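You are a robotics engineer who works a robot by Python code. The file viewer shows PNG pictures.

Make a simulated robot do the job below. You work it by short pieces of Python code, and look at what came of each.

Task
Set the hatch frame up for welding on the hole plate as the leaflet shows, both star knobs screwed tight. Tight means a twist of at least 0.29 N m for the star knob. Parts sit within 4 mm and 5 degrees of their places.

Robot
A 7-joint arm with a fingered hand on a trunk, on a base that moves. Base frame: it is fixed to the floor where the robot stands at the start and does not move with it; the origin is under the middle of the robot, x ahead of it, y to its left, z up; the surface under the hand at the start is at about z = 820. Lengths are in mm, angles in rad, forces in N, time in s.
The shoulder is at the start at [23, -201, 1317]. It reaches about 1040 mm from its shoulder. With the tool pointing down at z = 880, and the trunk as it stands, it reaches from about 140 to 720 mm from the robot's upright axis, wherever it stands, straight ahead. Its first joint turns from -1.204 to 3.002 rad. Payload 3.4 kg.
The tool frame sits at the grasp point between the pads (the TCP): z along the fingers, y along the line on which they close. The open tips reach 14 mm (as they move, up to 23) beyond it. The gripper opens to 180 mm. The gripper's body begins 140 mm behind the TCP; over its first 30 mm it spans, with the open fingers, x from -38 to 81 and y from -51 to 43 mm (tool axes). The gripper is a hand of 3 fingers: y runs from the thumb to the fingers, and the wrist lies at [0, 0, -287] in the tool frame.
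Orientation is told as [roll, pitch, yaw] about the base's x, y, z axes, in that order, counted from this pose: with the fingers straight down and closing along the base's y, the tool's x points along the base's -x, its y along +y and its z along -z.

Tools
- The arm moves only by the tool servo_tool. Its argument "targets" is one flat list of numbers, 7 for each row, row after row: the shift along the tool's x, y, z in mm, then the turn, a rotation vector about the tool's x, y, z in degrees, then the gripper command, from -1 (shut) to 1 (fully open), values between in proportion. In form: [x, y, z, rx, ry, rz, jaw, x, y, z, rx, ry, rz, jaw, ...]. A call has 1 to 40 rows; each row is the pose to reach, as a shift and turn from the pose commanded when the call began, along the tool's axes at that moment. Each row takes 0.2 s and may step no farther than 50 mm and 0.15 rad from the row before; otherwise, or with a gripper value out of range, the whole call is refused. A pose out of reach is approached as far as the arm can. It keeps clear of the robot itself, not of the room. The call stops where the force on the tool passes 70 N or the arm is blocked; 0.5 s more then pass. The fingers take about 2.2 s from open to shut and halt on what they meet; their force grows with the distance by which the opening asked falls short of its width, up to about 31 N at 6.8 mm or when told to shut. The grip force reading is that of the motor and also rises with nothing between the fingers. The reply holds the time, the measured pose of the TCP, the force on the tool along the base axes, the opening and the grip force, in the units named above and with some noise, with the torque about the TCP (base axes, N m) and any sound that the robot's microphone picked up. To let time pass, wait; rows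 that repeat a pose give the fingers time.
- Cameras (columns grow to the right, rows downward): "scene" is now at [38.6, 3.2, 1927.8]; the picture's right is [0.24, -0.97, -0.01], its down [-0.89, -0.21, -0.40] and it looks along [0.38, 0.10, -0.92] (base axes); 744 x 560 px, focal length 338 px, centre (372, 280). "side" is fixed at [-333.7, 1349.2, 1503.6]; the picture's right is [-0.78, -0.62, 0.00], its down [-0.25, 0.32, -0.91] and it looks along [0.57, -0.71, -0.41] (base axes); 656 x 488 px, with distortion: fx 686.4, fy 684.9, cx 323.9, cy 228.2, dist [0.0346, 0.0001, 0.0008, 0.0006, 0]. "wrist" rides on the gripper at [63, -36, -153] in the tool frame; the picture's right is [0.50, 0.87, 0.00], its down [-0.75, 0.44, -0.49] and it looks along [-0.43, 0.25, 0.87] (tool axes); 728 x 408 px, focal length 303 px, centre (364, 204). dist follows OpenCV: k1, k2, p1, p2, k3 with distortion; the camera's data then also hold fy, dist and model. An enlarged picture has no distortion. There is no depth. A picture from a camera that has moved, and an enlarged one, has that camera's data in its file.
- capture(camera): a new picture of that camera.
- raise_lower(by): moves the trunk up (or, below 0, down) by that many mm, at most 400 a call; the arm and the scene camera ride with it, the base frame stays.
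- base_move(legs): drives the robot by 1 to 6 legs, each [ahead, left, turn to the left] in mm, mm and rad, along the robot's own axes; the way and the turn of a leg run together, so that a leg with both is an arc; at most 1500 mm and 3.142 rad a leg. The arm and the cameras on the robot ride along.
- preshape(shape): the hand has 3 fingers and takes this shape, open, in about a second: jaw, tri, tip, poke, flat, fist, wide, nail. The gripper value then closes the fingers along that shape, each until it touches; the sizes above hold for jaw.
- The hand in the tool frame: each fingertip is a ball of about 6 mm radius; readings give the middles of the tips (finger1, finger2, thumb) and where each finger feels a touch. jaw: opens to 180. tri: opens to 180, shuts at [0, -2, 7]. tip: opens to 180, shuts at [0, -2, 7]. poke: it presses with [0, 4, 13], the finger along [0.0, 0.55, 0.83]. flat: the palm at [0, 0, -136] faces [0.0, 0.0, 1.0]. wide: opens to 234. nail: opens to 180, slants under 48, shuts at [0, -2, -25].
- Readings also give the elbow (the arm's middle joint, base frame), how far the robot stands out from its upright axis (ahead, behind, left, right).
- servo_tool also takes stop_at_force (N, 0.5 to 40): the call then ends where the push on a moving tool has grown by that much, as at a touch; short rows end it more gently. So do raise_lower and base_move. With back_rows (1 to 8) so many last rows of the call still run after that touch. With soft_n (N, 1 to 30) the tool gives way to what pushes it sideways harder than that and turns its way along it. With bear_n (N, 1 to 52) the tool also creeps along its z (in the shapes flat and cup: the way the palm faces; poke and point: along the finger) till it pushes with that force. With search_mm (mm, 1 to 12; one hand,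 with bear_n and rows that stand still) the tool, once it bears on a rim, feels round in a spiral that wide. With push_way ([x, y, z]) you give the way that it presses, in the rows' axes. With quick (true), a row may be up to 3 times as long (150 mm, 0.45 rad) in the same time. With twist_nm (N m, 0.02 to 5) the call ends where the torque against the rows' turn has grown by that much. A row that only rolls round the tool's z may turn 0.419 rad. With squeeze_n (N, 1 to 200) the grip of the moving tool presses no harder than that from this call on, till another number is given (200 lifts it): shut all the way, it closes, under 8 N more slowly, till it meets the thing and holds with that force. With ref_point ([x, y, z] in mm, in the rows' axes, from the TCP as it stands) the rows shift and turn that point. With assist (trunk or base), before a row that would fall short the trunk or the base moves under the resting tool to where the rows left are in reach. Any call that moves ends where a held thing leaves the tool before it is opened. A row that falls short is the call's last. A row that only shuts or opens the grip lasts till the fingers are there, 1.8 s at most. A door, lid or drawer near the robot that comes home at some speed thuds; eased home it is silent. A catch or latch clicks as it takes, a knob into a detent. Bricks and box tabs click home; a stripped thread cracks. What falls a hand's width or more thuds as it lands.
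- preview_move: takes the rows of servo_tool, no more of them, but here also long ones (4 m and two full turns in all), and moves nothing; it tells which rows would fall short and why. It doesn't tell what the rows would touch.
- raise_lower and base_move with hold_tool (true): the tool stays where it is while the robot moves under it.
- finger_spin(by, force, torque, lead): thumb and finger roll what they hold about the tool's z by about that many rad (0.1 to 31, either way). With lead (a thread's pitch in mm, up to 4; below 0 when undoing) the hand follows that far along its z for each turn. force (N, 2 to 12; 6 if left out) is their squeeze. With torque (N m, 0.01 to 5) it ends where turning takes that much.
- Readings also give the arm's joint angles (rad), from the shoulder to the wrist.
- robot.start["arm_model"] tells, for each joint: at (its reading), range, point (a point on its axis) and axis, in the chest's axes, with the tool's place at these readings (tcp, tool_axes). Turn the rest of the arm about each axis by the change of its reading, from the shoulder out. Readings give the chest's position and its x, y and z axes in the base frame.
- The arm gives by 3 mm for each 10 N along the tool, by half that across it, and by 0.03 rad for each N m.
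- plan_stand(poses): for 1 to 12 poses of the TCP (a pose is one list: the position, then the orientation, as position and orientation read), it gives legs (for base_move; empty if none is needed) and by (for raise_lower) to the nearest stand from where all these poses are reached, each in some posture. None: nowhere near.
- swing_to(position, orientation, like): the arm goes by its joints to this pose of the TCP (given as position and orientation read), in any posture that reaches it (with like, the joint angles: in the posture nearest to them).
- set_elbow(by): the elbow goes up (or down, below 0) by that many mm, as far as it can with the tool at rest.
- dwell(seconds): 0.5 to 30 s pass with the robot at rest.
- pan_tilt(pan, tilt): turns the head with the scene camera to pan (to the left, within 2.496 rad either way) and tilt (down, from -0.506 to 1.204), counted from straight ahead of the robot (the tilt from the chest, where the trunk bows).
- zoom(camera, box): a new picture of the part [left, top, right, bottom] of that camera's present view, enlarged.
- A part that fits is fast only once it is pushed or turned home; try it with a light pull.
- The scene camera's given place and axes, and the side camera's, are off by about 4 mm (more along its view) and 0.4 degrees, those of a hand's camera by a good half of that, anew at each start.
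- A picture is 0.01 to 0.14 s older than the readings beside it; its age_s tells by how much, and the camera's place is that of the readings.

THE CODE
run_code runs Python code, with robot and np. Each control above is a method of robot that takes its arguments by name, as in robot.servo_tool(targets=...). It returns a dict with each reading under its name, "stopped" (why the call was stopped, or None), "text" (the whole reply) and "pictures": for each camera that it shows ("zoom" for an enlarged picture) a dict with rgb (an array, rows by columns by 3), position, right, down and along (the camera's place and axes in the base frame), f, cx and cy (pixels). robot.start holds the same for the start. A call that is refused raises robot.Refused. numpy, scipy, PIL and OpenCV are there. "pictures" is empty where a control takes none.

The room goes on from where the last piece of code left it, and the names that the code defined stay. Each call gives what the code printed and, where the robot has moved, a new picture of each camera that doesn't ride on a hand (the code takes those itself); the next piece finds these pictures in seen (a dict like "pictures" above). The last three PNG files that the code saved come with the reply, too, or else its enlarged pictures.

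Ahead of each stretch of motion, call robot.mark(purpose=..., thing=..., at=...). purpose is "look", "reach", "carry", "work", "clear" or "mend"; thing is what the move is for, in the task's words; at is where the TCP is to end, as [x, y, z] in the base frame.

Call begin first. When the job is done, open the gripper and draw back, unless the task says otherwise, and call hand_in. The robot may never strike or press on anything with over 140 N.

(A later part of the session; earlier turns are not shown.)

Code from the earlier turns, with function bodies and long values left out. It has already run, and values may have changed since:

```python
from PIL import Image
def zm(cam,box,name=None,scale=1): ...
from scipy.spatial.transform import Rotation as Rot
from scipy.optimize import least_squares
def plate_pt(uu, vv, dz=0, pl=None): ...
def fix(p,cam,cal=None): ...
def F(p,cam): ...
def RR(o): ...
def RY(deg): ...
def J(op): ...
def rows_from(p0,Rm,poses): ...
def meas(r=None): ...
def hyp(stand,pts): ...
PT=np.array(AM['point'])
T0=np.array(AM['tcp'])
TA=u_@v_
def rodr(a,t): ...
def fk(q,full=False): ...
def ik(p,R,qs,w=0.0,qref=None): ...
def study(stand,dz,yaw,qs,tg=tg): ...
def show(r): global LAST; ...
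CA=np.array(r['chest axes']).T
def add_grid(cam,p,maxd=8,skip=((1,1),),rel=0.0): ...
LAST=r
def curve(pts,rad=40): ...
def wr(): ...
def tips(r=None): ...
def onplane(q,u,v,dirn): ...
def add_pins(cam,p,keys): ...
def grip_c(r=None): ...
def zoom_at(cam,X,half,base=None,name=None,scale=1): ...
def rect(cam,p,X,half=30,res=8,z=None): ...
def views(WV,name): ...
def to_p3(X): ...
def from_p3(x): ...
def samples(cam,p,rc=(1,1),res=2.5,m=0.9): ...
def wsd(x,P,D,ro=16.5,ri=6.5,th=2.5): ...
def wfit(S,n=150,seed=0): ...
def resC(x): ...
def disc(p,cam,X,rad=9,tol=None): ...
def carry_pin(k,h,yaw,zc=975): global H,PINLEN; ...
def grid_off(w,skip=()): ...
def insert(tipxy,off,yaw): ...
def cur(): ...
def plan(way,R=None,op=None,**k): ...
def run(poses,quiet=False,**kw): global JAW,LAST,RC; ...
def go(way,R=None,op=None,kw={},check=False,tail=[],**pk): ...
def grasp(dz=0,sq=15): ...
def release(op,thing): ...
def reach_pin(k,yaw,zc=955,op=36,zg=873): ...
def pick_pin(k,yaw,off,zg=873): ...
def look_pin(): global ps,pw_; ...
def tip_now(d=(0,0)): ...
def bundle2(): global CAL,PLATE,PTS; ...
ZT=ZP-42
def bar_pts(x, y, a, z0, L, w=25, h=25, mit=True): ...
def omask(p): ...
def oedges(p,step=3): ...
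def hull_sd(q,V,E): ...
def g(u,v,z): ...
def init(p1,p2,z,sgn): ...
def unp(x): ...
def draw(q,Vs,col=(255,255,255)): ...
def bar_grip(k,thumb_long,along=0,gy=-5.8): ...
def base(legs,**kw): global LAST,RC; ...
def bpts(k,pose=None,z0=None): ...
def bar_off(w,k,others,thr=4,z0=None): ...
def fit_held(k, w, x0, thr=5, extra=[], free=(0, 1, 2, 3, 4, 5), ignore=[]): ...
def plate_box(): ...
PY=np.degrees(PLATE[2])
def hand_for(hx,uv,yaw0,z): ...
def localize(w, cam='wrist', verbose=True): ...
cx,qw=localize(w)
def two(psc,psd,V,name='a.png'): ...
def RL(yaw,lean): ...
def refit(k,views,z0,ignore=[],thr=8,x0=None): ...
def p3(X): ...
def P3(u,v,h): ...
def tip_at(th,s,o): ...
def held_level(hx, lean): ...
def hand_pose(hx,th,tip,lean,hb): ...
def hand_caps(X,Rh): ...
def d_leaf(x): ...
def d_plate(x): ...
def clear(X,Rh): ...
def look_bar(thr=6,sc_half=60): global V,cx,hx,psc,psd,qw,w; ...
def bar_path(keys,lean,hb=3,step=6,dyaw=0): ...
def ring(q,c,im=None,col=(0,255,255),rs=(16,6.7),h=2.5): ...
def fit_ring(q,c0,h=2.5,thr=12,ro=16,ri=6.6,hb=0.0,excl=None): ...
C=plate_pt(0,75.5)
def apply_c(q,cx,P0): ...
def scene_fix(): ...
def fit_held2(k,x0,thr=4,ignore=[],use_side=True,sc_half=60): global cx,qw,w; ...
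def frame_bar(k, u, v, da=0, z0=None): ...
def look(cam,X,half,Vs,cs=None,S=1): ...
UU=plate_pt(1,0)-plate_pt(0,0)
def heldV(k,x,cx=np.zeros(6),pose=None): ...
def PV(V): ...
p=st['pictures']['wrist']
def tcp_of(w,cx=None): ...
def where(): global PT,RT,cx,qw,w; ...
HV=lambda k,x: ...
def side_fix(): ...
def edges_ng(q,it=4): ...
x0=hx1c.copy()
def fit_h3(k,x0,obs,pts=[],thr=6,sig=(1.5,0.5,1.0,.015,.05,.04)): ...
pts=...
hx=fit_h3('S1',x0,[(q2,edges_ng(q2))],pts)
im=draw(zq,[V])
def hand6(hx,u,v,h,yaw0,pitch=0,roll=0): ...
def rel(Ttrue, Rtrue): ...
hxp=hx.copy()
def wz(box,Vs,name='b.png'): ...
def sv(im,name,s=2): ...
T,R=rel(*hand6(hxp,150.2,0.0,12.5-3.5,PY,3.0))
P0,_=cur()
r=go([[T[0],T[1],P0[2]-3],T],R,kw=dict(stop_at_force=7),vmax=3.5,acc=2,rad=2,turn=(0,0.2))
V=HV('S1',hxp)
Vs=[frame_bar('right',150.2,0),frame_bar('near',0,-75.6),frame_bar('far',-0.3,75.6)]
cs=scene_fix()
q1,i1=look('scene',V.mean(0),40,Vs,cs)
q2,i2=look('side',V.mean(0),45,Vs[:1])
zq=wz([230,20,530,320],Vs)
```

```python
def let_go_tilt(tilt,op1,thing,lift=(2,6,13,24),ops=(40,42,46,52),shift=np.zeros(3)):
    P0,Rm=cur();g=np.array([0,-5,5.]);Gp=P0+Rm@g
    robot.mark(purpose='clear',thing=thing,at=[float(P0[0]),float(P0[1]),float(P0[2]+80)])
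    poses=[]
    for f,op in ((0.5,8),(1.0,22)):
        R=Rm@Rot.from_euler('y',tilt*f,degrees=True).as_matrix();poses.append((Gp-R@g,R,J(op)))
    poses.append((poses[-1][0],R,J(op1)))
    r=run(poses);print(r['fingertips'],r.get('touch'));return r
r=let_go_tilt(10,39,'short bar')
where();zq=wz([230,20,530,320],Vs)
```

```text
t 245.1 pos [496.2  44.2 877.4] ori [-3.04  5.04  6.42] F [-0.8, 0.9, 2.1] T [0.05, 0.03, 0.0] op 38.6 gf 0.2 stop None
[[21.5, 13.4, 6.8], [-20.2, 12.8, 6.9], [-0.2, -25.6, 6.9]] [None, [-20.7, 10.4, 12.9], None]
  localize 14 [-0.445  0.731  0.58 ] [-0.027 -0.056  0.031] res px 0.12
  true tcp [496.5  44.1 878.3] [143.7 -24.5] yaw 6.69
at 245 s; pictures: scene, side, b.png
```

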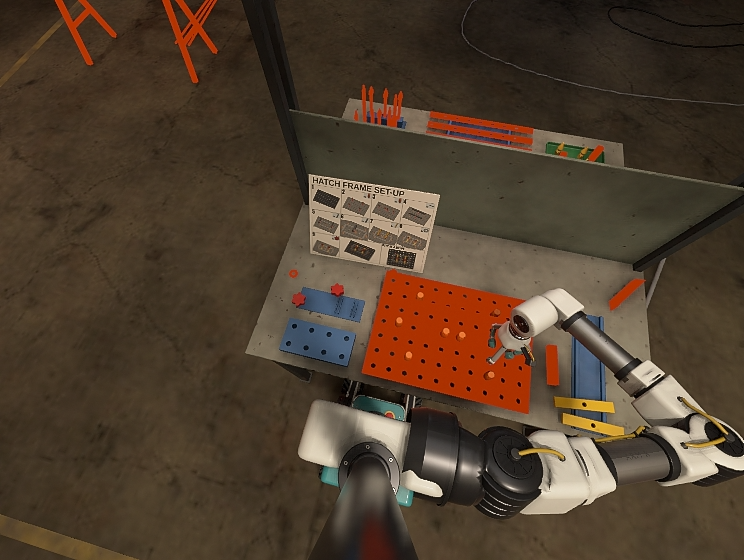

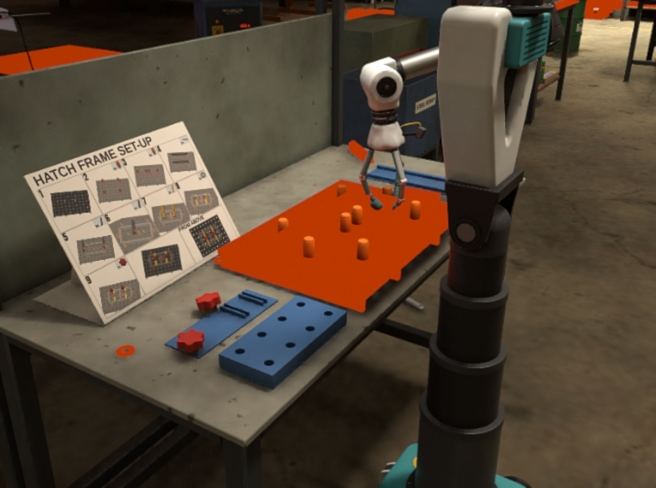

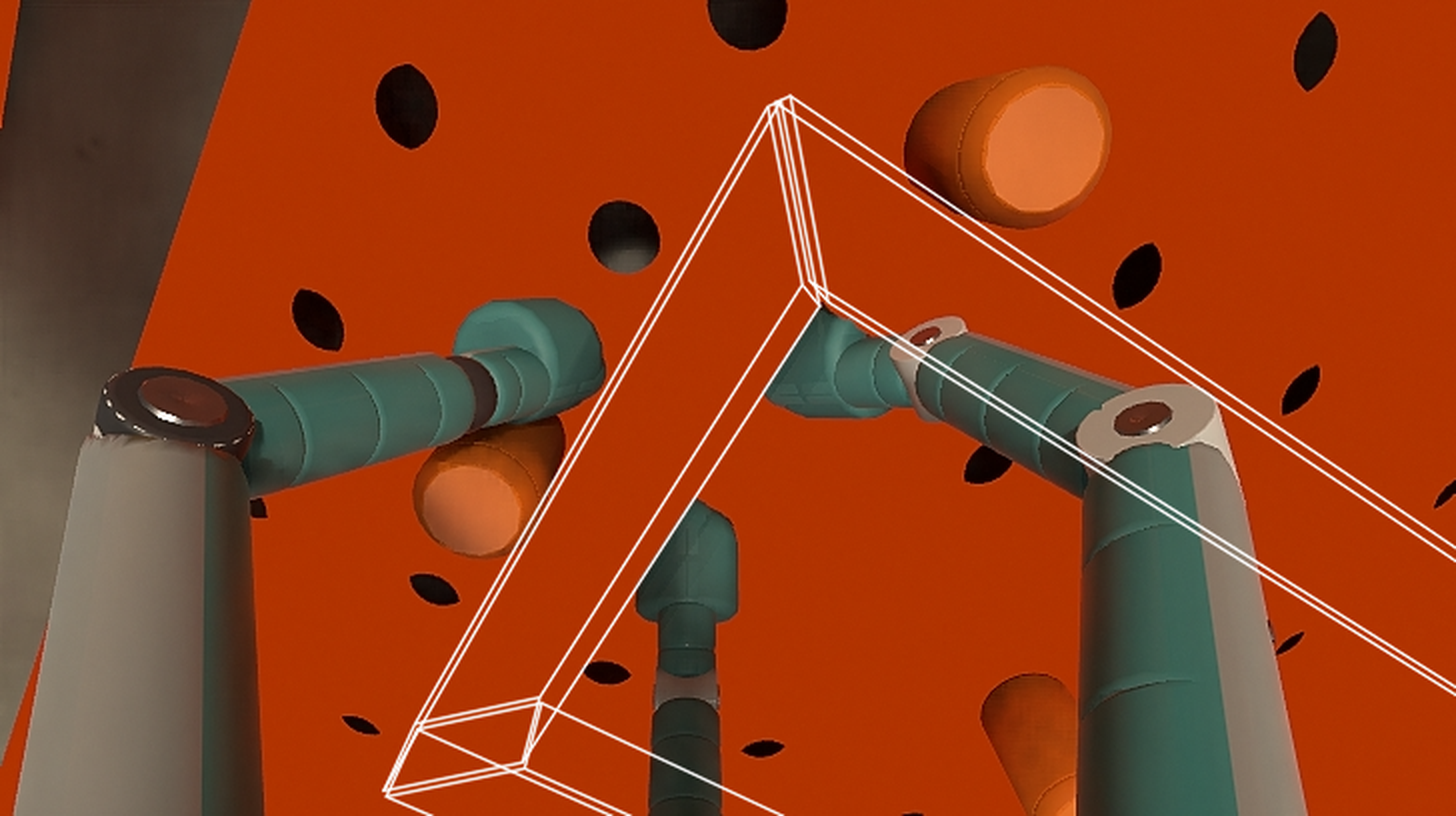

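```python
AM=robot.start['arm_model'];print(AM.keys() if isinstance(AM,dict) else type(AM))
_J=AM['joints'] if 'joints' in AM else None;print(_J[0] if _J else AM)
_PT=np.array([j['point'] for j in _J],float);_AX=np.array([j['axis'] for j in _J],float);_AX/=np.linalg.norm(_AX,axis=1)[:,None];_Q0=np.array([j['at'] for j in _J]);_T0=np.array(AM['tcp'],float);_TA=np.array(AM['tool_axes'],float).T
print(np.allclose(_TA,TA,atol=.01),np.allclose(_T0,T0))
def fk(q,full=False):
    R=np.eye(3);t=np.zeros(3);pts=[];axs=[]
    for i in range(7):
        pts.append(R@_PT[i]+t);axs.append(R@_AX[i])
        Ri=rodr(_AX[i],q[i]-_Q0[i]);t=R@(_PT[i]-Ri@_PT[i])+t;R=R@Ri
    if full: return R@_T0+t,R@_TA,np.array(pts),np.array(axs)
    return R@_T0+t,R@_TA
C=np.array(LAST['chest position']);CA=np.array(LAST['chest axes']).T
p,R=fk(LAST['joint angles']);print(C+CA@p,LAST['position'])
def test_stand(b,poses,dz=0,q=None):
    Rz=Rot.from_euler('z',b[2]).as_matrix();C=np.array([b[0],b[1],1330+dz])+Rz@[5,-8,0];q=np.array(LAST['joint angles'] if q is None else q)
    for n,p,yaw in poses:
        qs=np.array([1.25,1.1,-1.45,1.7,-1.75,1.42,0]);qs[6]=np.radians((85+55-yaw+np.degrees(b[2])-6+180)%360-180)
        qq,e,el=ik(Rz.T@(np.array(p)-C),Rz.T@(RY(yaw) if np.isscalar(yaw) else yaw),qs);print('  ',n,yaw,np.degrees(qq).round(0),'err',e.round(1),'elbow',(C+Rz@el).round(0))
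G2,y2=bar_grip('S2',True,along=-25,gy=-7);G2b,_=bar_grip('S2',True,along=25,gy=-7);print(G2,G2b,y2)
PS=[('S2',G2+[0,0,839],y2),('S2up',G2+[0,0,950],y2),('left',plate_pt(-143,25,20),186),('X',[532,-142,839],10),('X',[532,-142,839],190),('Xp',plate_pt(0,0,20),6),('Xp',plate_pt(0,0,20),186),('A',[440,-245,845],104),('B',[389,-275,845],96),('Bup',[389,-275,960],96),('Ap',plate_pt(75,0,40),186),('Ap',plate_pt(75,0,40),6)]
for b in [(149,145,0.3),(130,136,0.4)]: print(b);test_stand(b,PS)
```

```text
dict_keys(['at', 'range', 'point', 'axis', 'slides', 'tcp', 'tool_axes'])
{'at': [-0.15882, 1.93435, 0.33632, 2.07956, -1.18717, 1.52961, 2.16491], 'range': [[-1.15192, 2.96706], [-0.40143, 2.56563], [-2.56563, 2.56563], [0.03491, 2.51327], [-2.86234, 2.86234], [-2.00713, 2.00713], [-3.00197, 3.00197]], 'point': [[17.9, -118.7, 1.2], [17.9, -193.7, 1.7], [24.4, -301.3, 42.8], [70.8, -548.8, 143.8], [182.0, -509.7, 152.0], [345.3, -320.0, 142.1], [345.9, -320.5, 87.1]], 'axis': [[-0.0001, -1.0, 0.0055], [-0.9877, 0.0009, 0.1566], [0.0556, -0.9327, 0.3564], [-0.1879, 0.3408, 0.9212], [0.8293, 0.5575, -0.0371], [-0.5583, 0.8295, -0.0144], [0.0114, -0.0096, -0.9999]], 'slides': [False, False, False, False, False, False, False], 'tcp': [348.5, -322.8, -145.1], 'tool_axes': [[-0.9999, 0.0017, -0.0114], [0.0018, 1.0, -0.0096], [0.0114, -0.0096, -0.9999]]}
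Traceback (most recent call last):
  File "code101", line 3, in <module>
    _PT=np.array([j['point'] for j in _J],float);_AX=np.array([j['axis'] for j in _J],float);_AX/=np.linalg.norm(_AX,axis=1)[:,None];_Q0=np.array([j['at'] for j in _J]);_T0=np.array(AM['tcp'],float);_TA=np.array(AM['tool_axes'],float).T
                                      ^^
TypeError: 'NoneType' object is not iterable
at 245 s; pictures: none, as the robot has not moved
```

```python
_PT=np.array(AM['point'],float);_AX=np.array(AM['axis'],float);_AX/=np.linalg.norm(_AX,axis=1)[:,None];_Q0=np.array(AM['at']);_T0=np.array(AM['tcp'],float);_TA=np.array(AM['tool_axes'],float).T
print(np.allclose(_TA,TA,atol=.01),np.allclose(_T0,T0))
def fk(q,full=False):
    R=np.eye(3);t=np.zeros(3);pts=[];axs=[]
    for i in range(7):
        pts.append(R@_PT[i]+t);axs.append(R@_AX[i])
        Ri=rodr(_AX[i],q[i]-_Q0[i]);t=R@(_PT[i]-Ri@_PT[i])+t;R=R@Ri
    if full: return R@_T0+t,R@_TA,np.array(pts),np.array(axs)
    return R@_T0+t,R@_TA
C=np.array(LAST['chest position']);CA=np.array(LAST['chest axes']).T
p,R=fk(LAST['joint angles']);print(C+CA@p,LAST['position'])
def test_stand(b,poses,dz=0):
    Rz=Rot.from_euler('z',b[2]).as_matrix();C=np.array([b[0],b[1],1330+dz])+Rz@[5,-8,0]
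    for n,p,yaw in poses:
        qs=np.array([1.25,1.1,-1.45,1.7,-1.75,1.42,0]);qs[6]=np.radians(np.clip((85+45-yaw+np.degrees(b[2])+180)%360-180,-165,165))
        qq,e,el=ik(Rz.T@(np.array(p)-C),Rz.T@RY(yaw),qs);print('  ',n,round(yaw),np.degrees(qq).round(0),'err',e.round(1),'elbow',(C+Rz@el).round(0))
G2,y2=bar_grip('S2',True,along=-25,gy=-7);G2b,_=bar_grip('S2',True,along=25,gy=-7);print(G2,G2b,y2)
PS=[('S2',G2+[0,0,839],y2),('S2up',G2+[0,0,950],y2),('left',plate_pt(-143,25,20),186),('X',[532,-142,839],10),('X',[532,-142,839],190),('Xp',plate_pt(0,0,20),6),('Xp',plate_pt(0,0,20),186),('A',[440,-245,845],104),('B',[389,-275,845],96),('Bup',[389,-275,960],96),('Ap',plate_pt(75,0,40),186),('Ap',plate_pt(75,0,40),6)]
for b in [(149,145,0.3),(130,136,0.4)]: print(b);test_stand(b,PS)
```

```text
True True
[494.623  47.972 882.133] [496.2, 44.2, 877.4]
[ 850.617 -328.113    0.   ] [ 892.577 -355.305    0.   ] -32.944939348991596
(149, 145, 0.3)
   S2 -33 [ 101.   65. -147.   81. -114.   38. -172.] err 167.0 elbow [ 503. -314. 1341.]
   S2up -33 [ 116.   69. -147.   90. -112.   54. -172.] err 189.2 elbow [ 479. -332. 1378.]
   left 186 [  80.   15. -102.   95. -101.   76.    4.] err 0.0 elbow [ 607.    1. 1258.]
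   X 10 [  13.   89.  -47.  119. -109.   60.  131.] err 0.0 elbow [ 370. -400. 1312.]
   X 190 [  16.   90.  -51.  119. -109.   60.  -49.] err 0.0 elbow [ 370. -400. 1313.]
   Xp 6 [  48.   37.  -67.  117. -122.  100.  172.] err 0.0 elbow [ 530. -164. 1122.]
   Xp 186 [  77.   37. -101.  116. -108.   77.    3.] err 0.0 elbow [ 594. -145. 1255.]
   A 104 [  11.  110.  -68.  123. -106.   32.   30.] err 0.0 elbow [ 333. -398. 1437.]
   B 96 [  15.  114.  -81.  125. -110.   25.   37.] err 0.0 elbow [ 311. -397. 1459.]
   Bup 96 [ 38. 133. -88. 133. -88.  40.  11.] err 0.0 elbow [ 181. -375. 1519.]
   Ap 186 [  77.   51.  -99.  123. -108.   79.   -4.] err 0.0 elbow [ 561. -230. 1268.]
   Ap 6 [  49.   50.  -67.  124. -116.   96.  168.] err 0.0 elbow [ 516. -242. 1166.]
(130, 136, 0.4)
   S2 -33 [ 101.   71. -147.   81. -114.   38. -172.] err 168.7 elbow [ 503. -314. 1335.]
   S2up -33 [ 117.   75. -147.   88. -113.   57. -172.] err 193.1 elbow [ 481. -332. 1364.]
   left 186 [  79.   21. -101.   95. -101.   76.    3.] err 0.0 elbow [ 606.    1. 1259.]
   X 10 [  26.   94.  -65.  119. -107.   55.  133.] err 0.0 elbow [ 391. -391. 1340.]
   X 190 [   3.   96.  -43.  118. -106.   52.  -46.] err 0.0 elbow [ 400. -387. 1351.]
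   Xp 6 [  44.   41.  -62.  117. -121.  100.  172.] err 0.0 elbow [ 530. -165. 1123.]
   Xp 186 [  76.   43. -100.  116. -108.   77.    3.] err 0.0 elbow [ 593. -145. 1255.]
   A 104 [  11.  112.  -73.  123. -105.   28.   33.] err 0.0 elbow [ 359. -384. 1451.]
   B 96 [  16.  116.  -86.  125. -111.   21.   41.] err 0.0 elbow [ 335. -387. 1467.]
   Bup 96 [ 31. 136. -91. 133. -84.  30.  10.] err 0.0 elbow [ 222. -358. 1552.]
   Ap 186 [  75.   56.  -97.  123. -108.   78.   -4.] err 0.0 elbow [ 560. -230. 1268.]
   Ap 6 [  44.   54.  -61.  124. -116.   95.  168.] err 0.0 elbow [ 516. -242. 1168.]
at 245 s; pictures: none, as the robot has not moved
```

```python
P0,Rm=cur();robot.mark(purpose='clear',thing='short bar',at=[float(P0[0]),float(P0[1]),965.])
rv=Rot.from_matrix(Rm.T@RY(4)).as_rotvec();poses=[]
for dz,du,f,op in [(2,-.4,0,41),(6,-.6,0,42),(13,-.6,0,44),(25,-.6,0,48),(44,0,.25,54),(64,0,.6,54),(79,0,.9,54),(86,0,1,54)]:
    poses.append((P0+[0,0,dz]+du*UU,Rm@Rot.from_rotvec(rv*f).as_matrix(),J(op)))
r=run(poses)
where();Vs=[frame_bar('right',150.2,0),frame_bar('near',0,-75.6),frame_bar('far',-0.3,75.6)]
zq=wz([200,20,560,320],Vs)
robot.mark(purpose='reach',thing='short bar',at=[float(G2[0]),float(G2[1]),ZT+21])
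r=base([[-15.8,-188,0.197]])
cs=scene_fix();ims=[]
for uv in [(150,80),(-150,80),(150,-80),(-150,-80)]:
    q_,im=look('scene',plate_pt(*uv,10),24,Vs,cs);ims.append(im)
Image.fromarray(np.vstack([np.hstack(ims[:2]),np.hstack(ims[2:])])).save('a.png')
```

```text
t 247.2 pos [495.6  45.  962.6] ori [-0.11 -0.11  4.01] F [0.9, -1.5, -0.9] T [0.0, -0.01, -0.01] op 53.1 gf 0.1 stop None
  localize 22 [ 0.437 -0.883  1.162] [-0.022  0.061  0.049] res px 0.22
  true tcp [496.6  44.3 963.5] [143.5 -24.4] yaw 4.12
t 249.4 pos [567.5 -65.6 964.5] ori [-0.17 -0.11 15.41] F [0.3, 0.5, 0.2] T [0.02, -0.02, -0.01] op 53.1 gf 0.0 stop None
  base [148.2, 143.6, 0.303] [1.185, 1.442, -1.37, 2.178, -1.728, 1.447, 2.342]
at 249 s; pictures: scene, side, b.png, a.png
```

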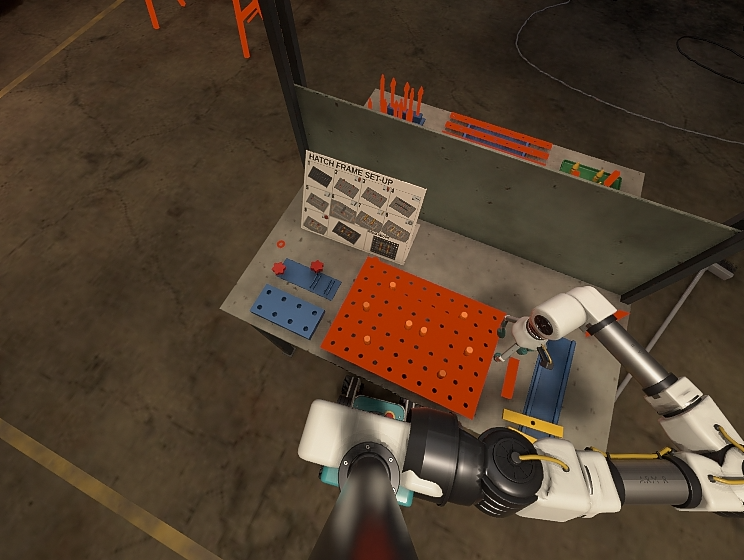

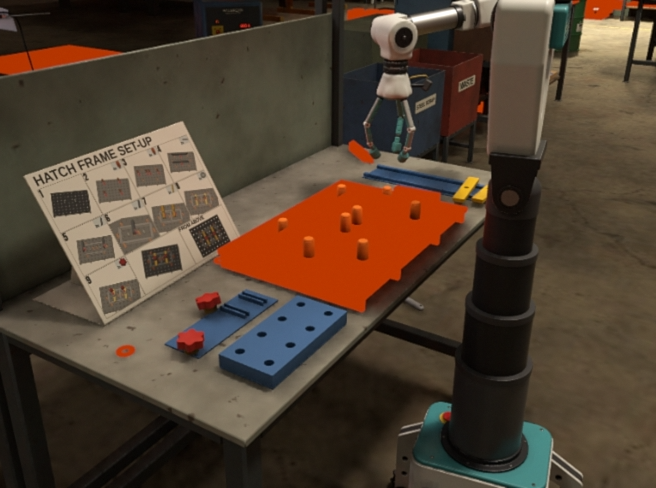

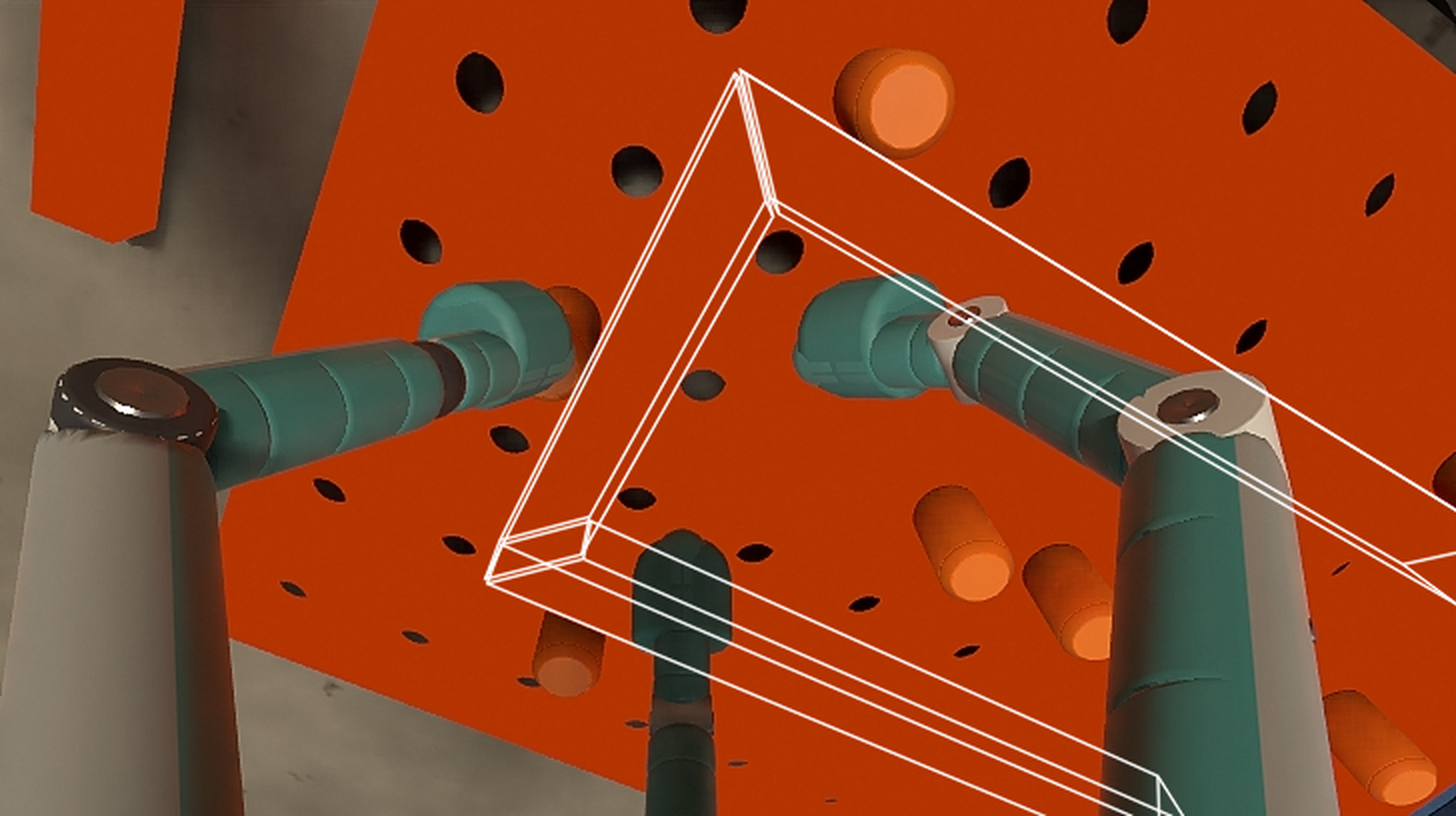

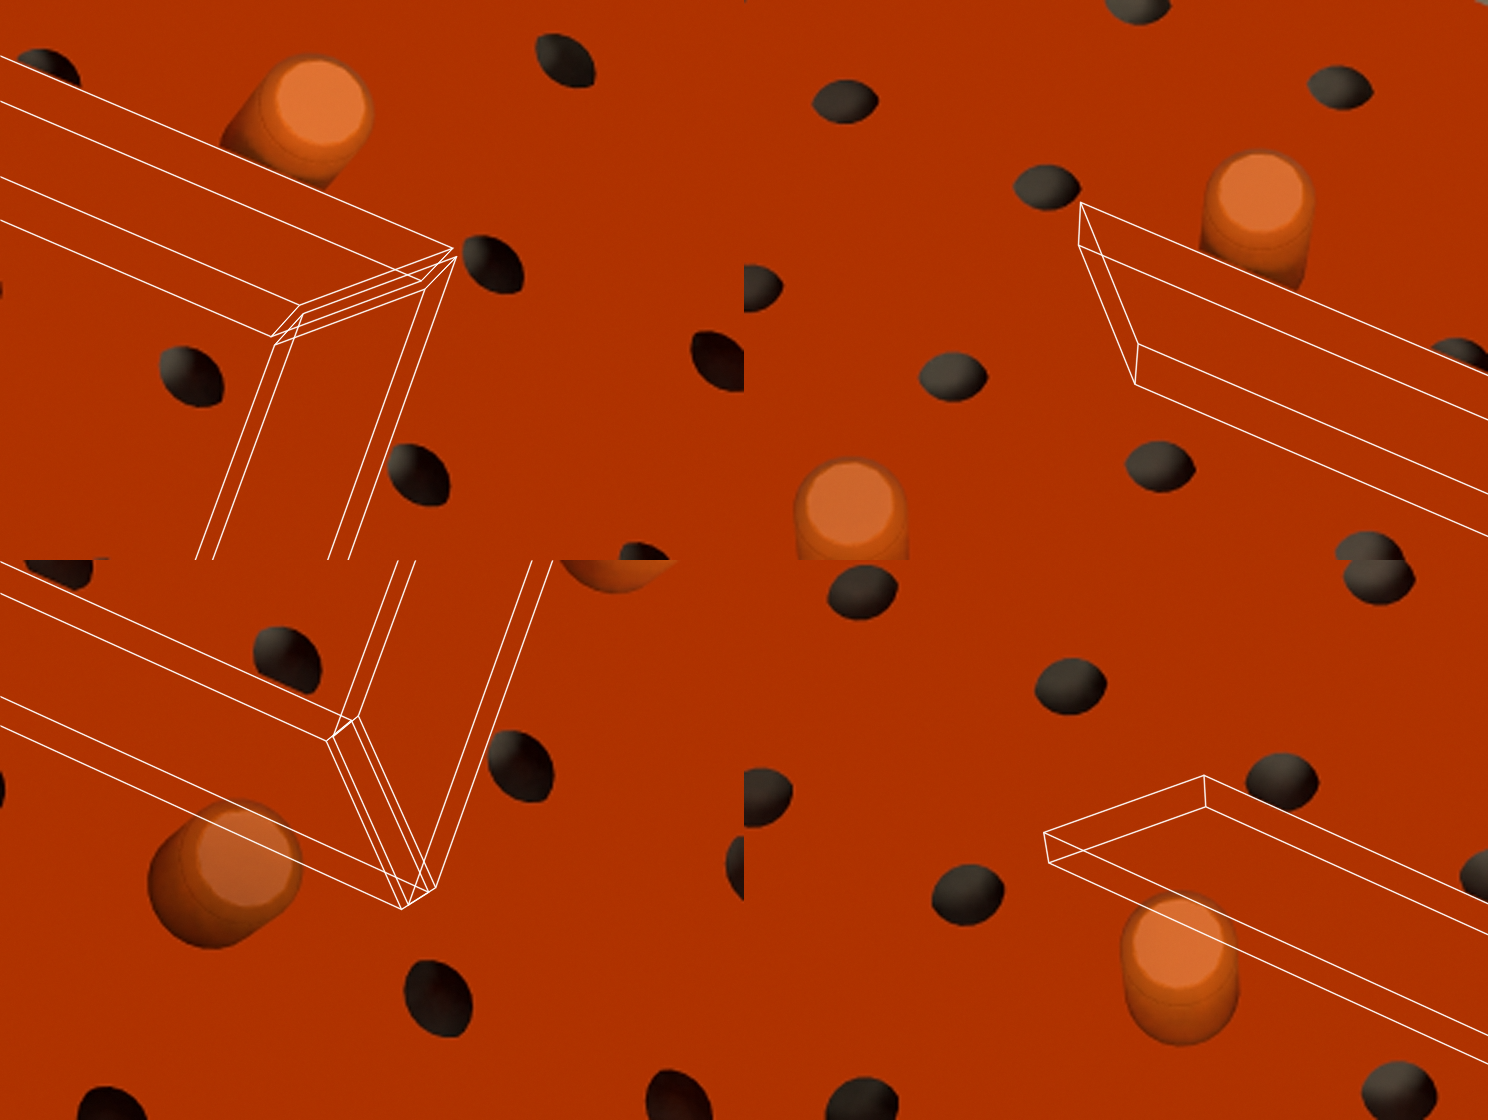

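```python
P0,Rm=cur();H=G2+[0,0,ZT+80]
r=go([[H[0]-25,H[1]+22,955],H],RY(y2),54,check=True,rad=80,turn=(0.15,0.9));print(r['joint angles'],r['elbow'])
w=wr();d=bar_off(w,'S2',[]);PT,RT=tcp_of(w)
Image.fromarray(draw(fix(w,'wrist'),[bpts('S2')])).resize((1456,816),Image.LANCZOS).save('a.png')
```

```text
t 252.5 pos [ 850.  -327.9  897.7] ori [  0.06  -0.11 -32.95] F [-0.2, 0.0, 0.3] T [-0.01, 0.01, 0.0] op 53.2 gf 0.1 stop None
[1.189, 1.155, -1.349, 0.754, -1.583, 1.358, 2.028] [495.6, -315.7, 1264.9]
  bar offset [-0.6   -0.112] 0.0 525 0.36
at 253 s; pictures: scene, side, a.png
```

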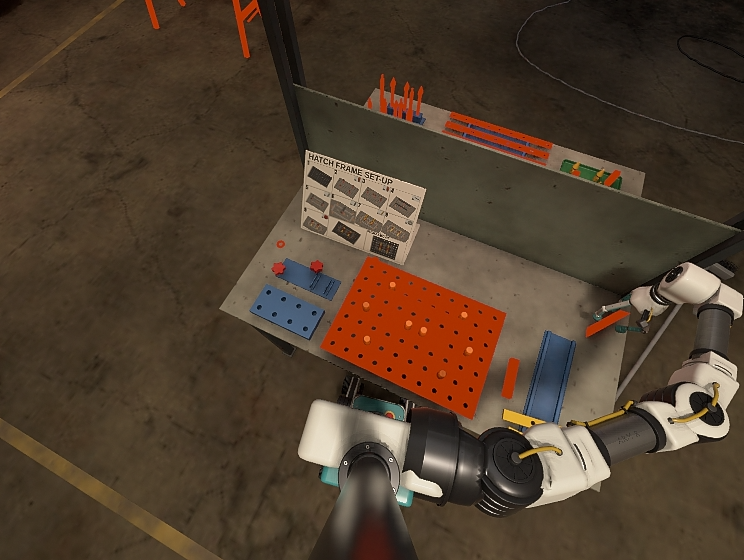

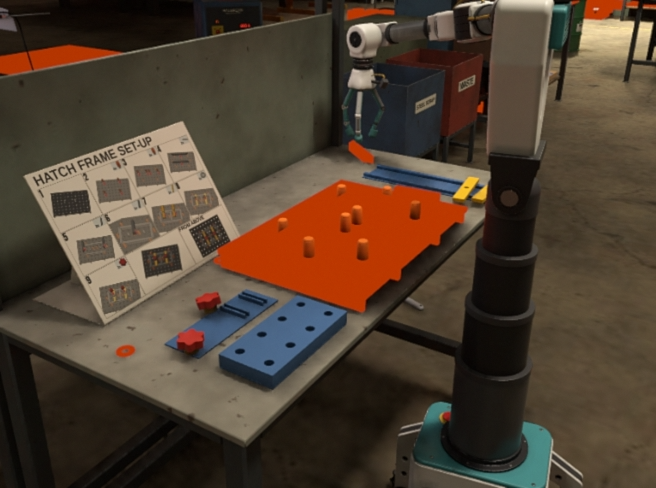

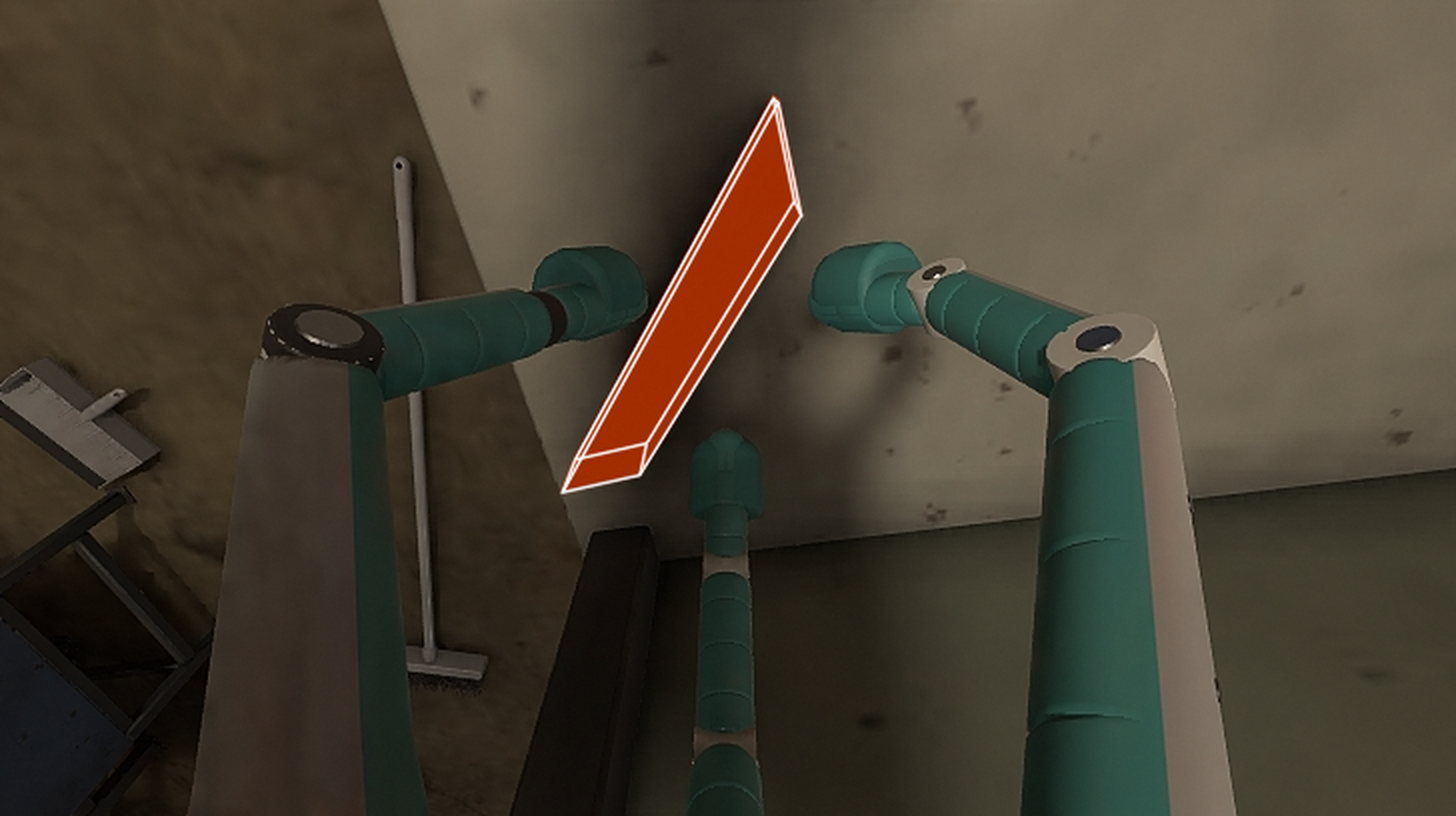

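```python
T,R=rel(G2+[d[0],d[1],ZT+21.5],RY(y2))
r=go([T],R,kw=dict(stop_at_force=10),vmax=5,acc=3)
r=grasp(sq=200);print(r['fingertips'])
def held_bench(k,x0,thr=7,name='a.png'):
    global w,PT,RT
    w=wr();PT,RT=tcp_of(w);q=fix(w,'wrist')
    x=fit_h3(k,x0,[(q,edges_ng(q))],thr=thr,sig=(5,5,5,.1,.1,.1));sv(draw(q,[HV(k,x)]),name);return x
hx0=held_bench('S2',np.r_[-25,-6.5,10,0,0,0,-1],name='b.png')
P0,Rm=cur();TL=plate_pt(-143,25,20)
robot.mark(purpose='carry',thing='short bar',at=[float(v) for v in TL])
M=plate_pt(300,250,100)
r=go([[P0[0],P0[1],950],M],RY(90),turn=(0.25,1),rad=60,vmax=36,acc=10,check=True);print(r['fingertips'])
x0=hx0.copy();x0[4]+=np.radians(6);x0[2]+=2.5;x0[3]=-.04
hx1=held_bench('S2',x0)
```

```text
t 256.3 pos [ 851.9 -327.   839.6] ori [ -0.23   0.11 -32.77] F [-0.3, -0.2, 0.1] T [-0.01, 0.01, 0.02] op 53.2 gf 0.1 stop None
t 257.8 pos [ 852.  -327.2  839.9] ori [ -0.23   0.11 -32.77] F [1.5, 0.6, 0.3] T [-0.02, 0.02, 0.01] op 29.8 gf 0.1 stop None
  touch [None, [-13.0, 4.1, 7.8], [0.7, -21.1, 8.5]] gc [ 4.318 -4.686]
[[19.5, 11.3, 7.6], [-13.2, 8.7, 7.7], [0.5, -26.4, 8.7]]
  held [-23.905  -8.749  10.155] [-0.444 -0.187 -0.329] [624] []
t 263.6 pos [783. -83. 960.] ori [-0.11  0.29 89.84] F [0.6, -0.4, -2.4] T [-0.06, -0.01, 0.07] op 25.7 gf 31.4 stop None
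[[10.1, 7.6, 3.5], [4.6, 8.4, 5.3], [0.2, -22.5, 5.4]]
  held [-19.875  -3.568  14.141] [ -1.017  10.007 -12.269] [512] []
at 264 s; pictures: scene, side, b.png, a.png
```

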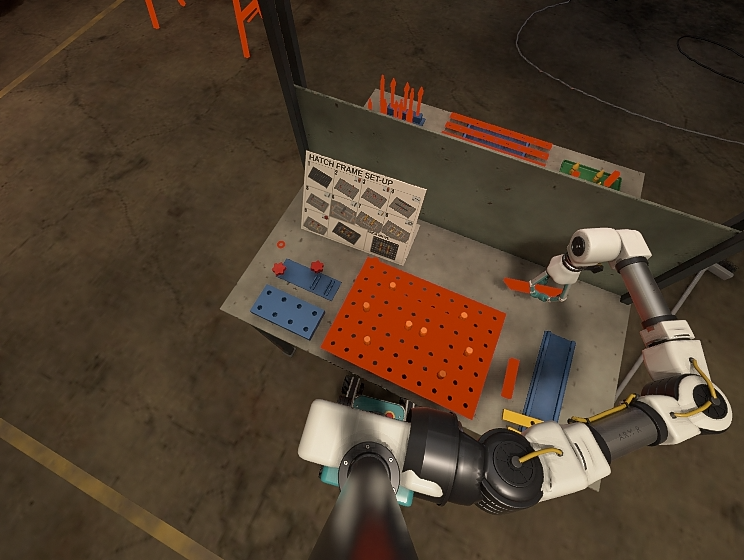

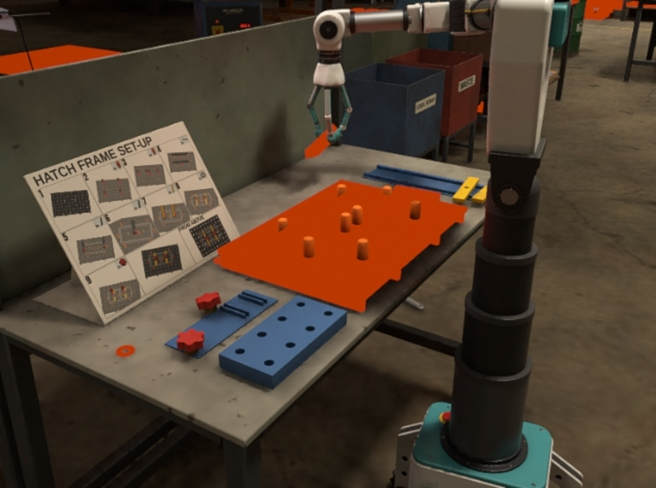

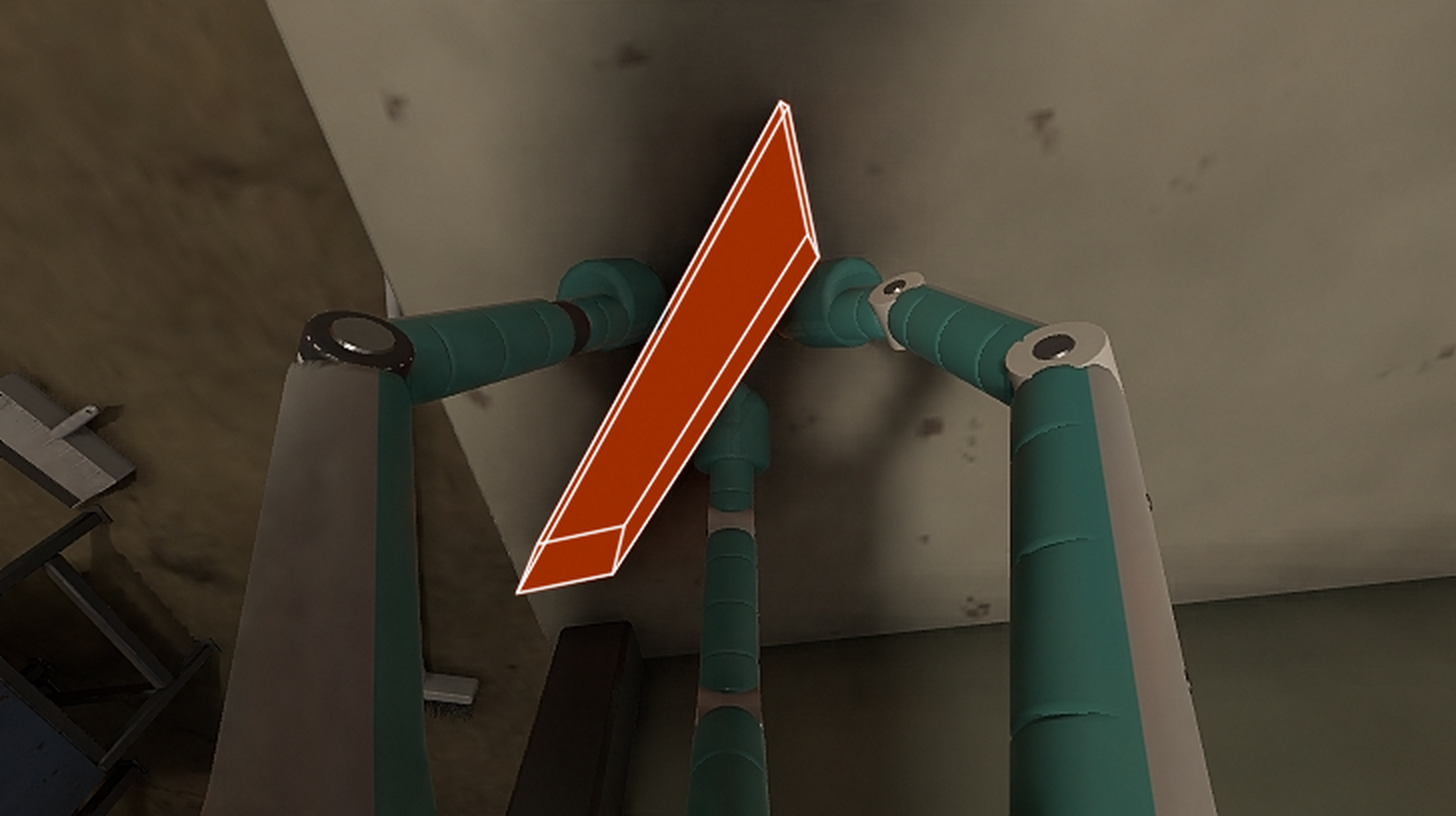

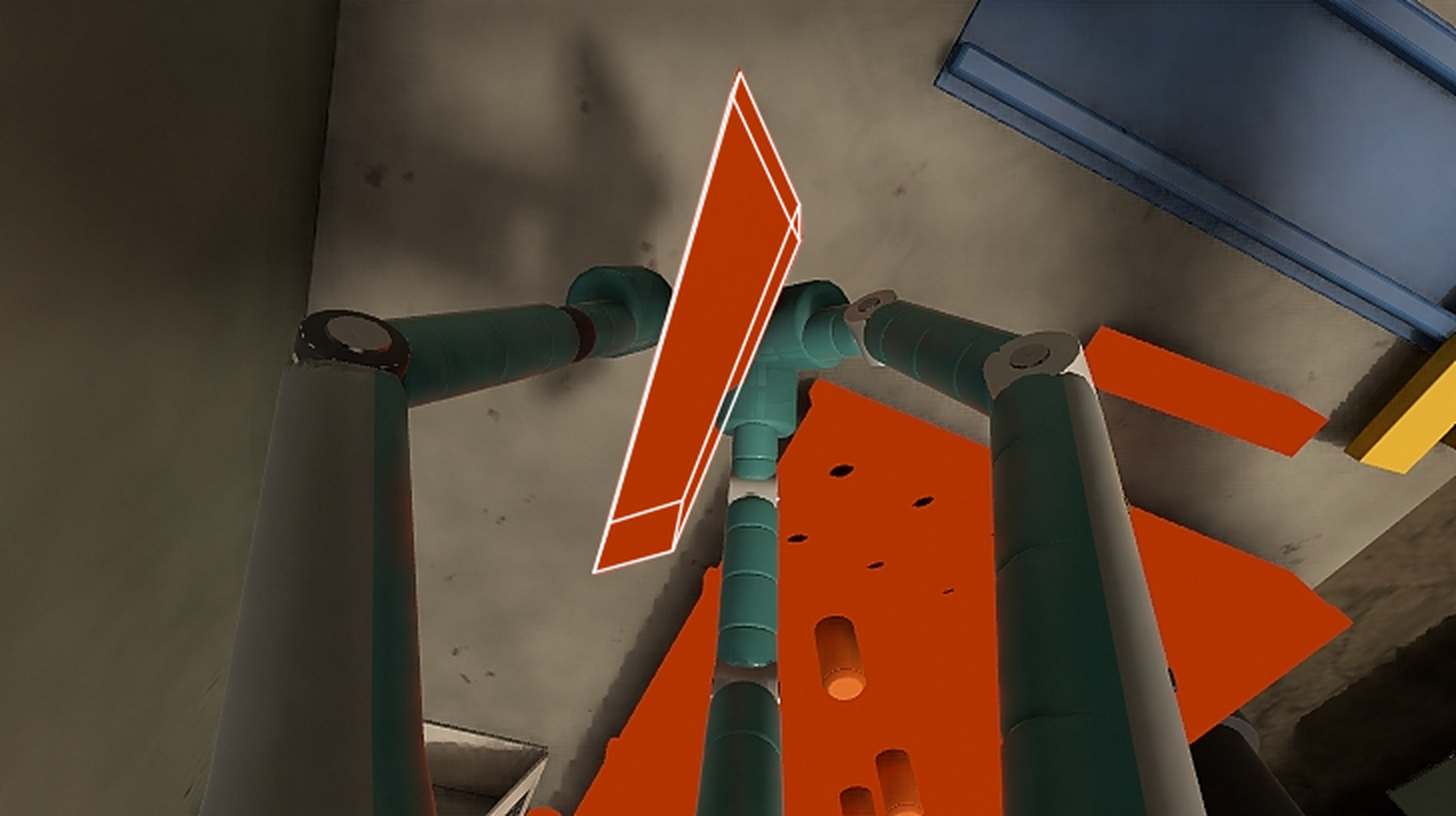

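```python
hxp=hx1.copy();hxp[4]+=np.radians(1.5)
T,R=rel(*hand6(hxp,-150,0,12.5+80,PY+180,4.0));P0,Rm=cur();mid=(P0+T)/2;mid[2]=985;print(T)
r=go([mid,T],R,rad=200,vmax=42,acc=8,turn=(0,0.92),check=True);print(r['fingertips'],r['joint angles'])
where();V=HV('S2',hxp);print(PV(V))
cs=scene_fix();q1,i1=look('scene',V.mean(0),40,[V],cs);q2,i2=look('side',V.mean(0),60,[V])
sv(i1,'a.png');sv(i2,'c.png');zq=wz([230,20,530,320],[V])
```

```text
[511.163 334.111 963.022]
t 268.1 pos [512.7 333.9 961. ] ori [ -0.63  -7.79 174.01] F [0.2, -0.5, -2.1] T [-0.05, -0.06, -0.01] op 25.9 gf 31.6 stop None
[[9.8, 6.5, 3.8], [4.6, 8.4, 5.3], [0.2, -22.5, 5.4]] [1.316, 0.326, -1.48, 1.681, -1.689, 1.571, 0.175]
  localize 17 [ 2.904 -1.241 -0.231] [-0.02  -0.056 -0.002] res px 0.09
  true tcp [514.4 332.7 960.6] [-141.4   23.8] yaw 173.97
[[-162.2   89.   107.5]
 [-161.7  -83.8   96. ]
 [-136.9  -59.    97.6]
 [-137.3   64.4  105.9]
 [-162.2   90.7   82.8]
 [-161.6  -82.1   71.2]
 [-136.9  -57.3   72.9]
 [-137.3   66.    81.2]]
at 268 s; pictures: scene, side, a.png, c.png, b.png
```

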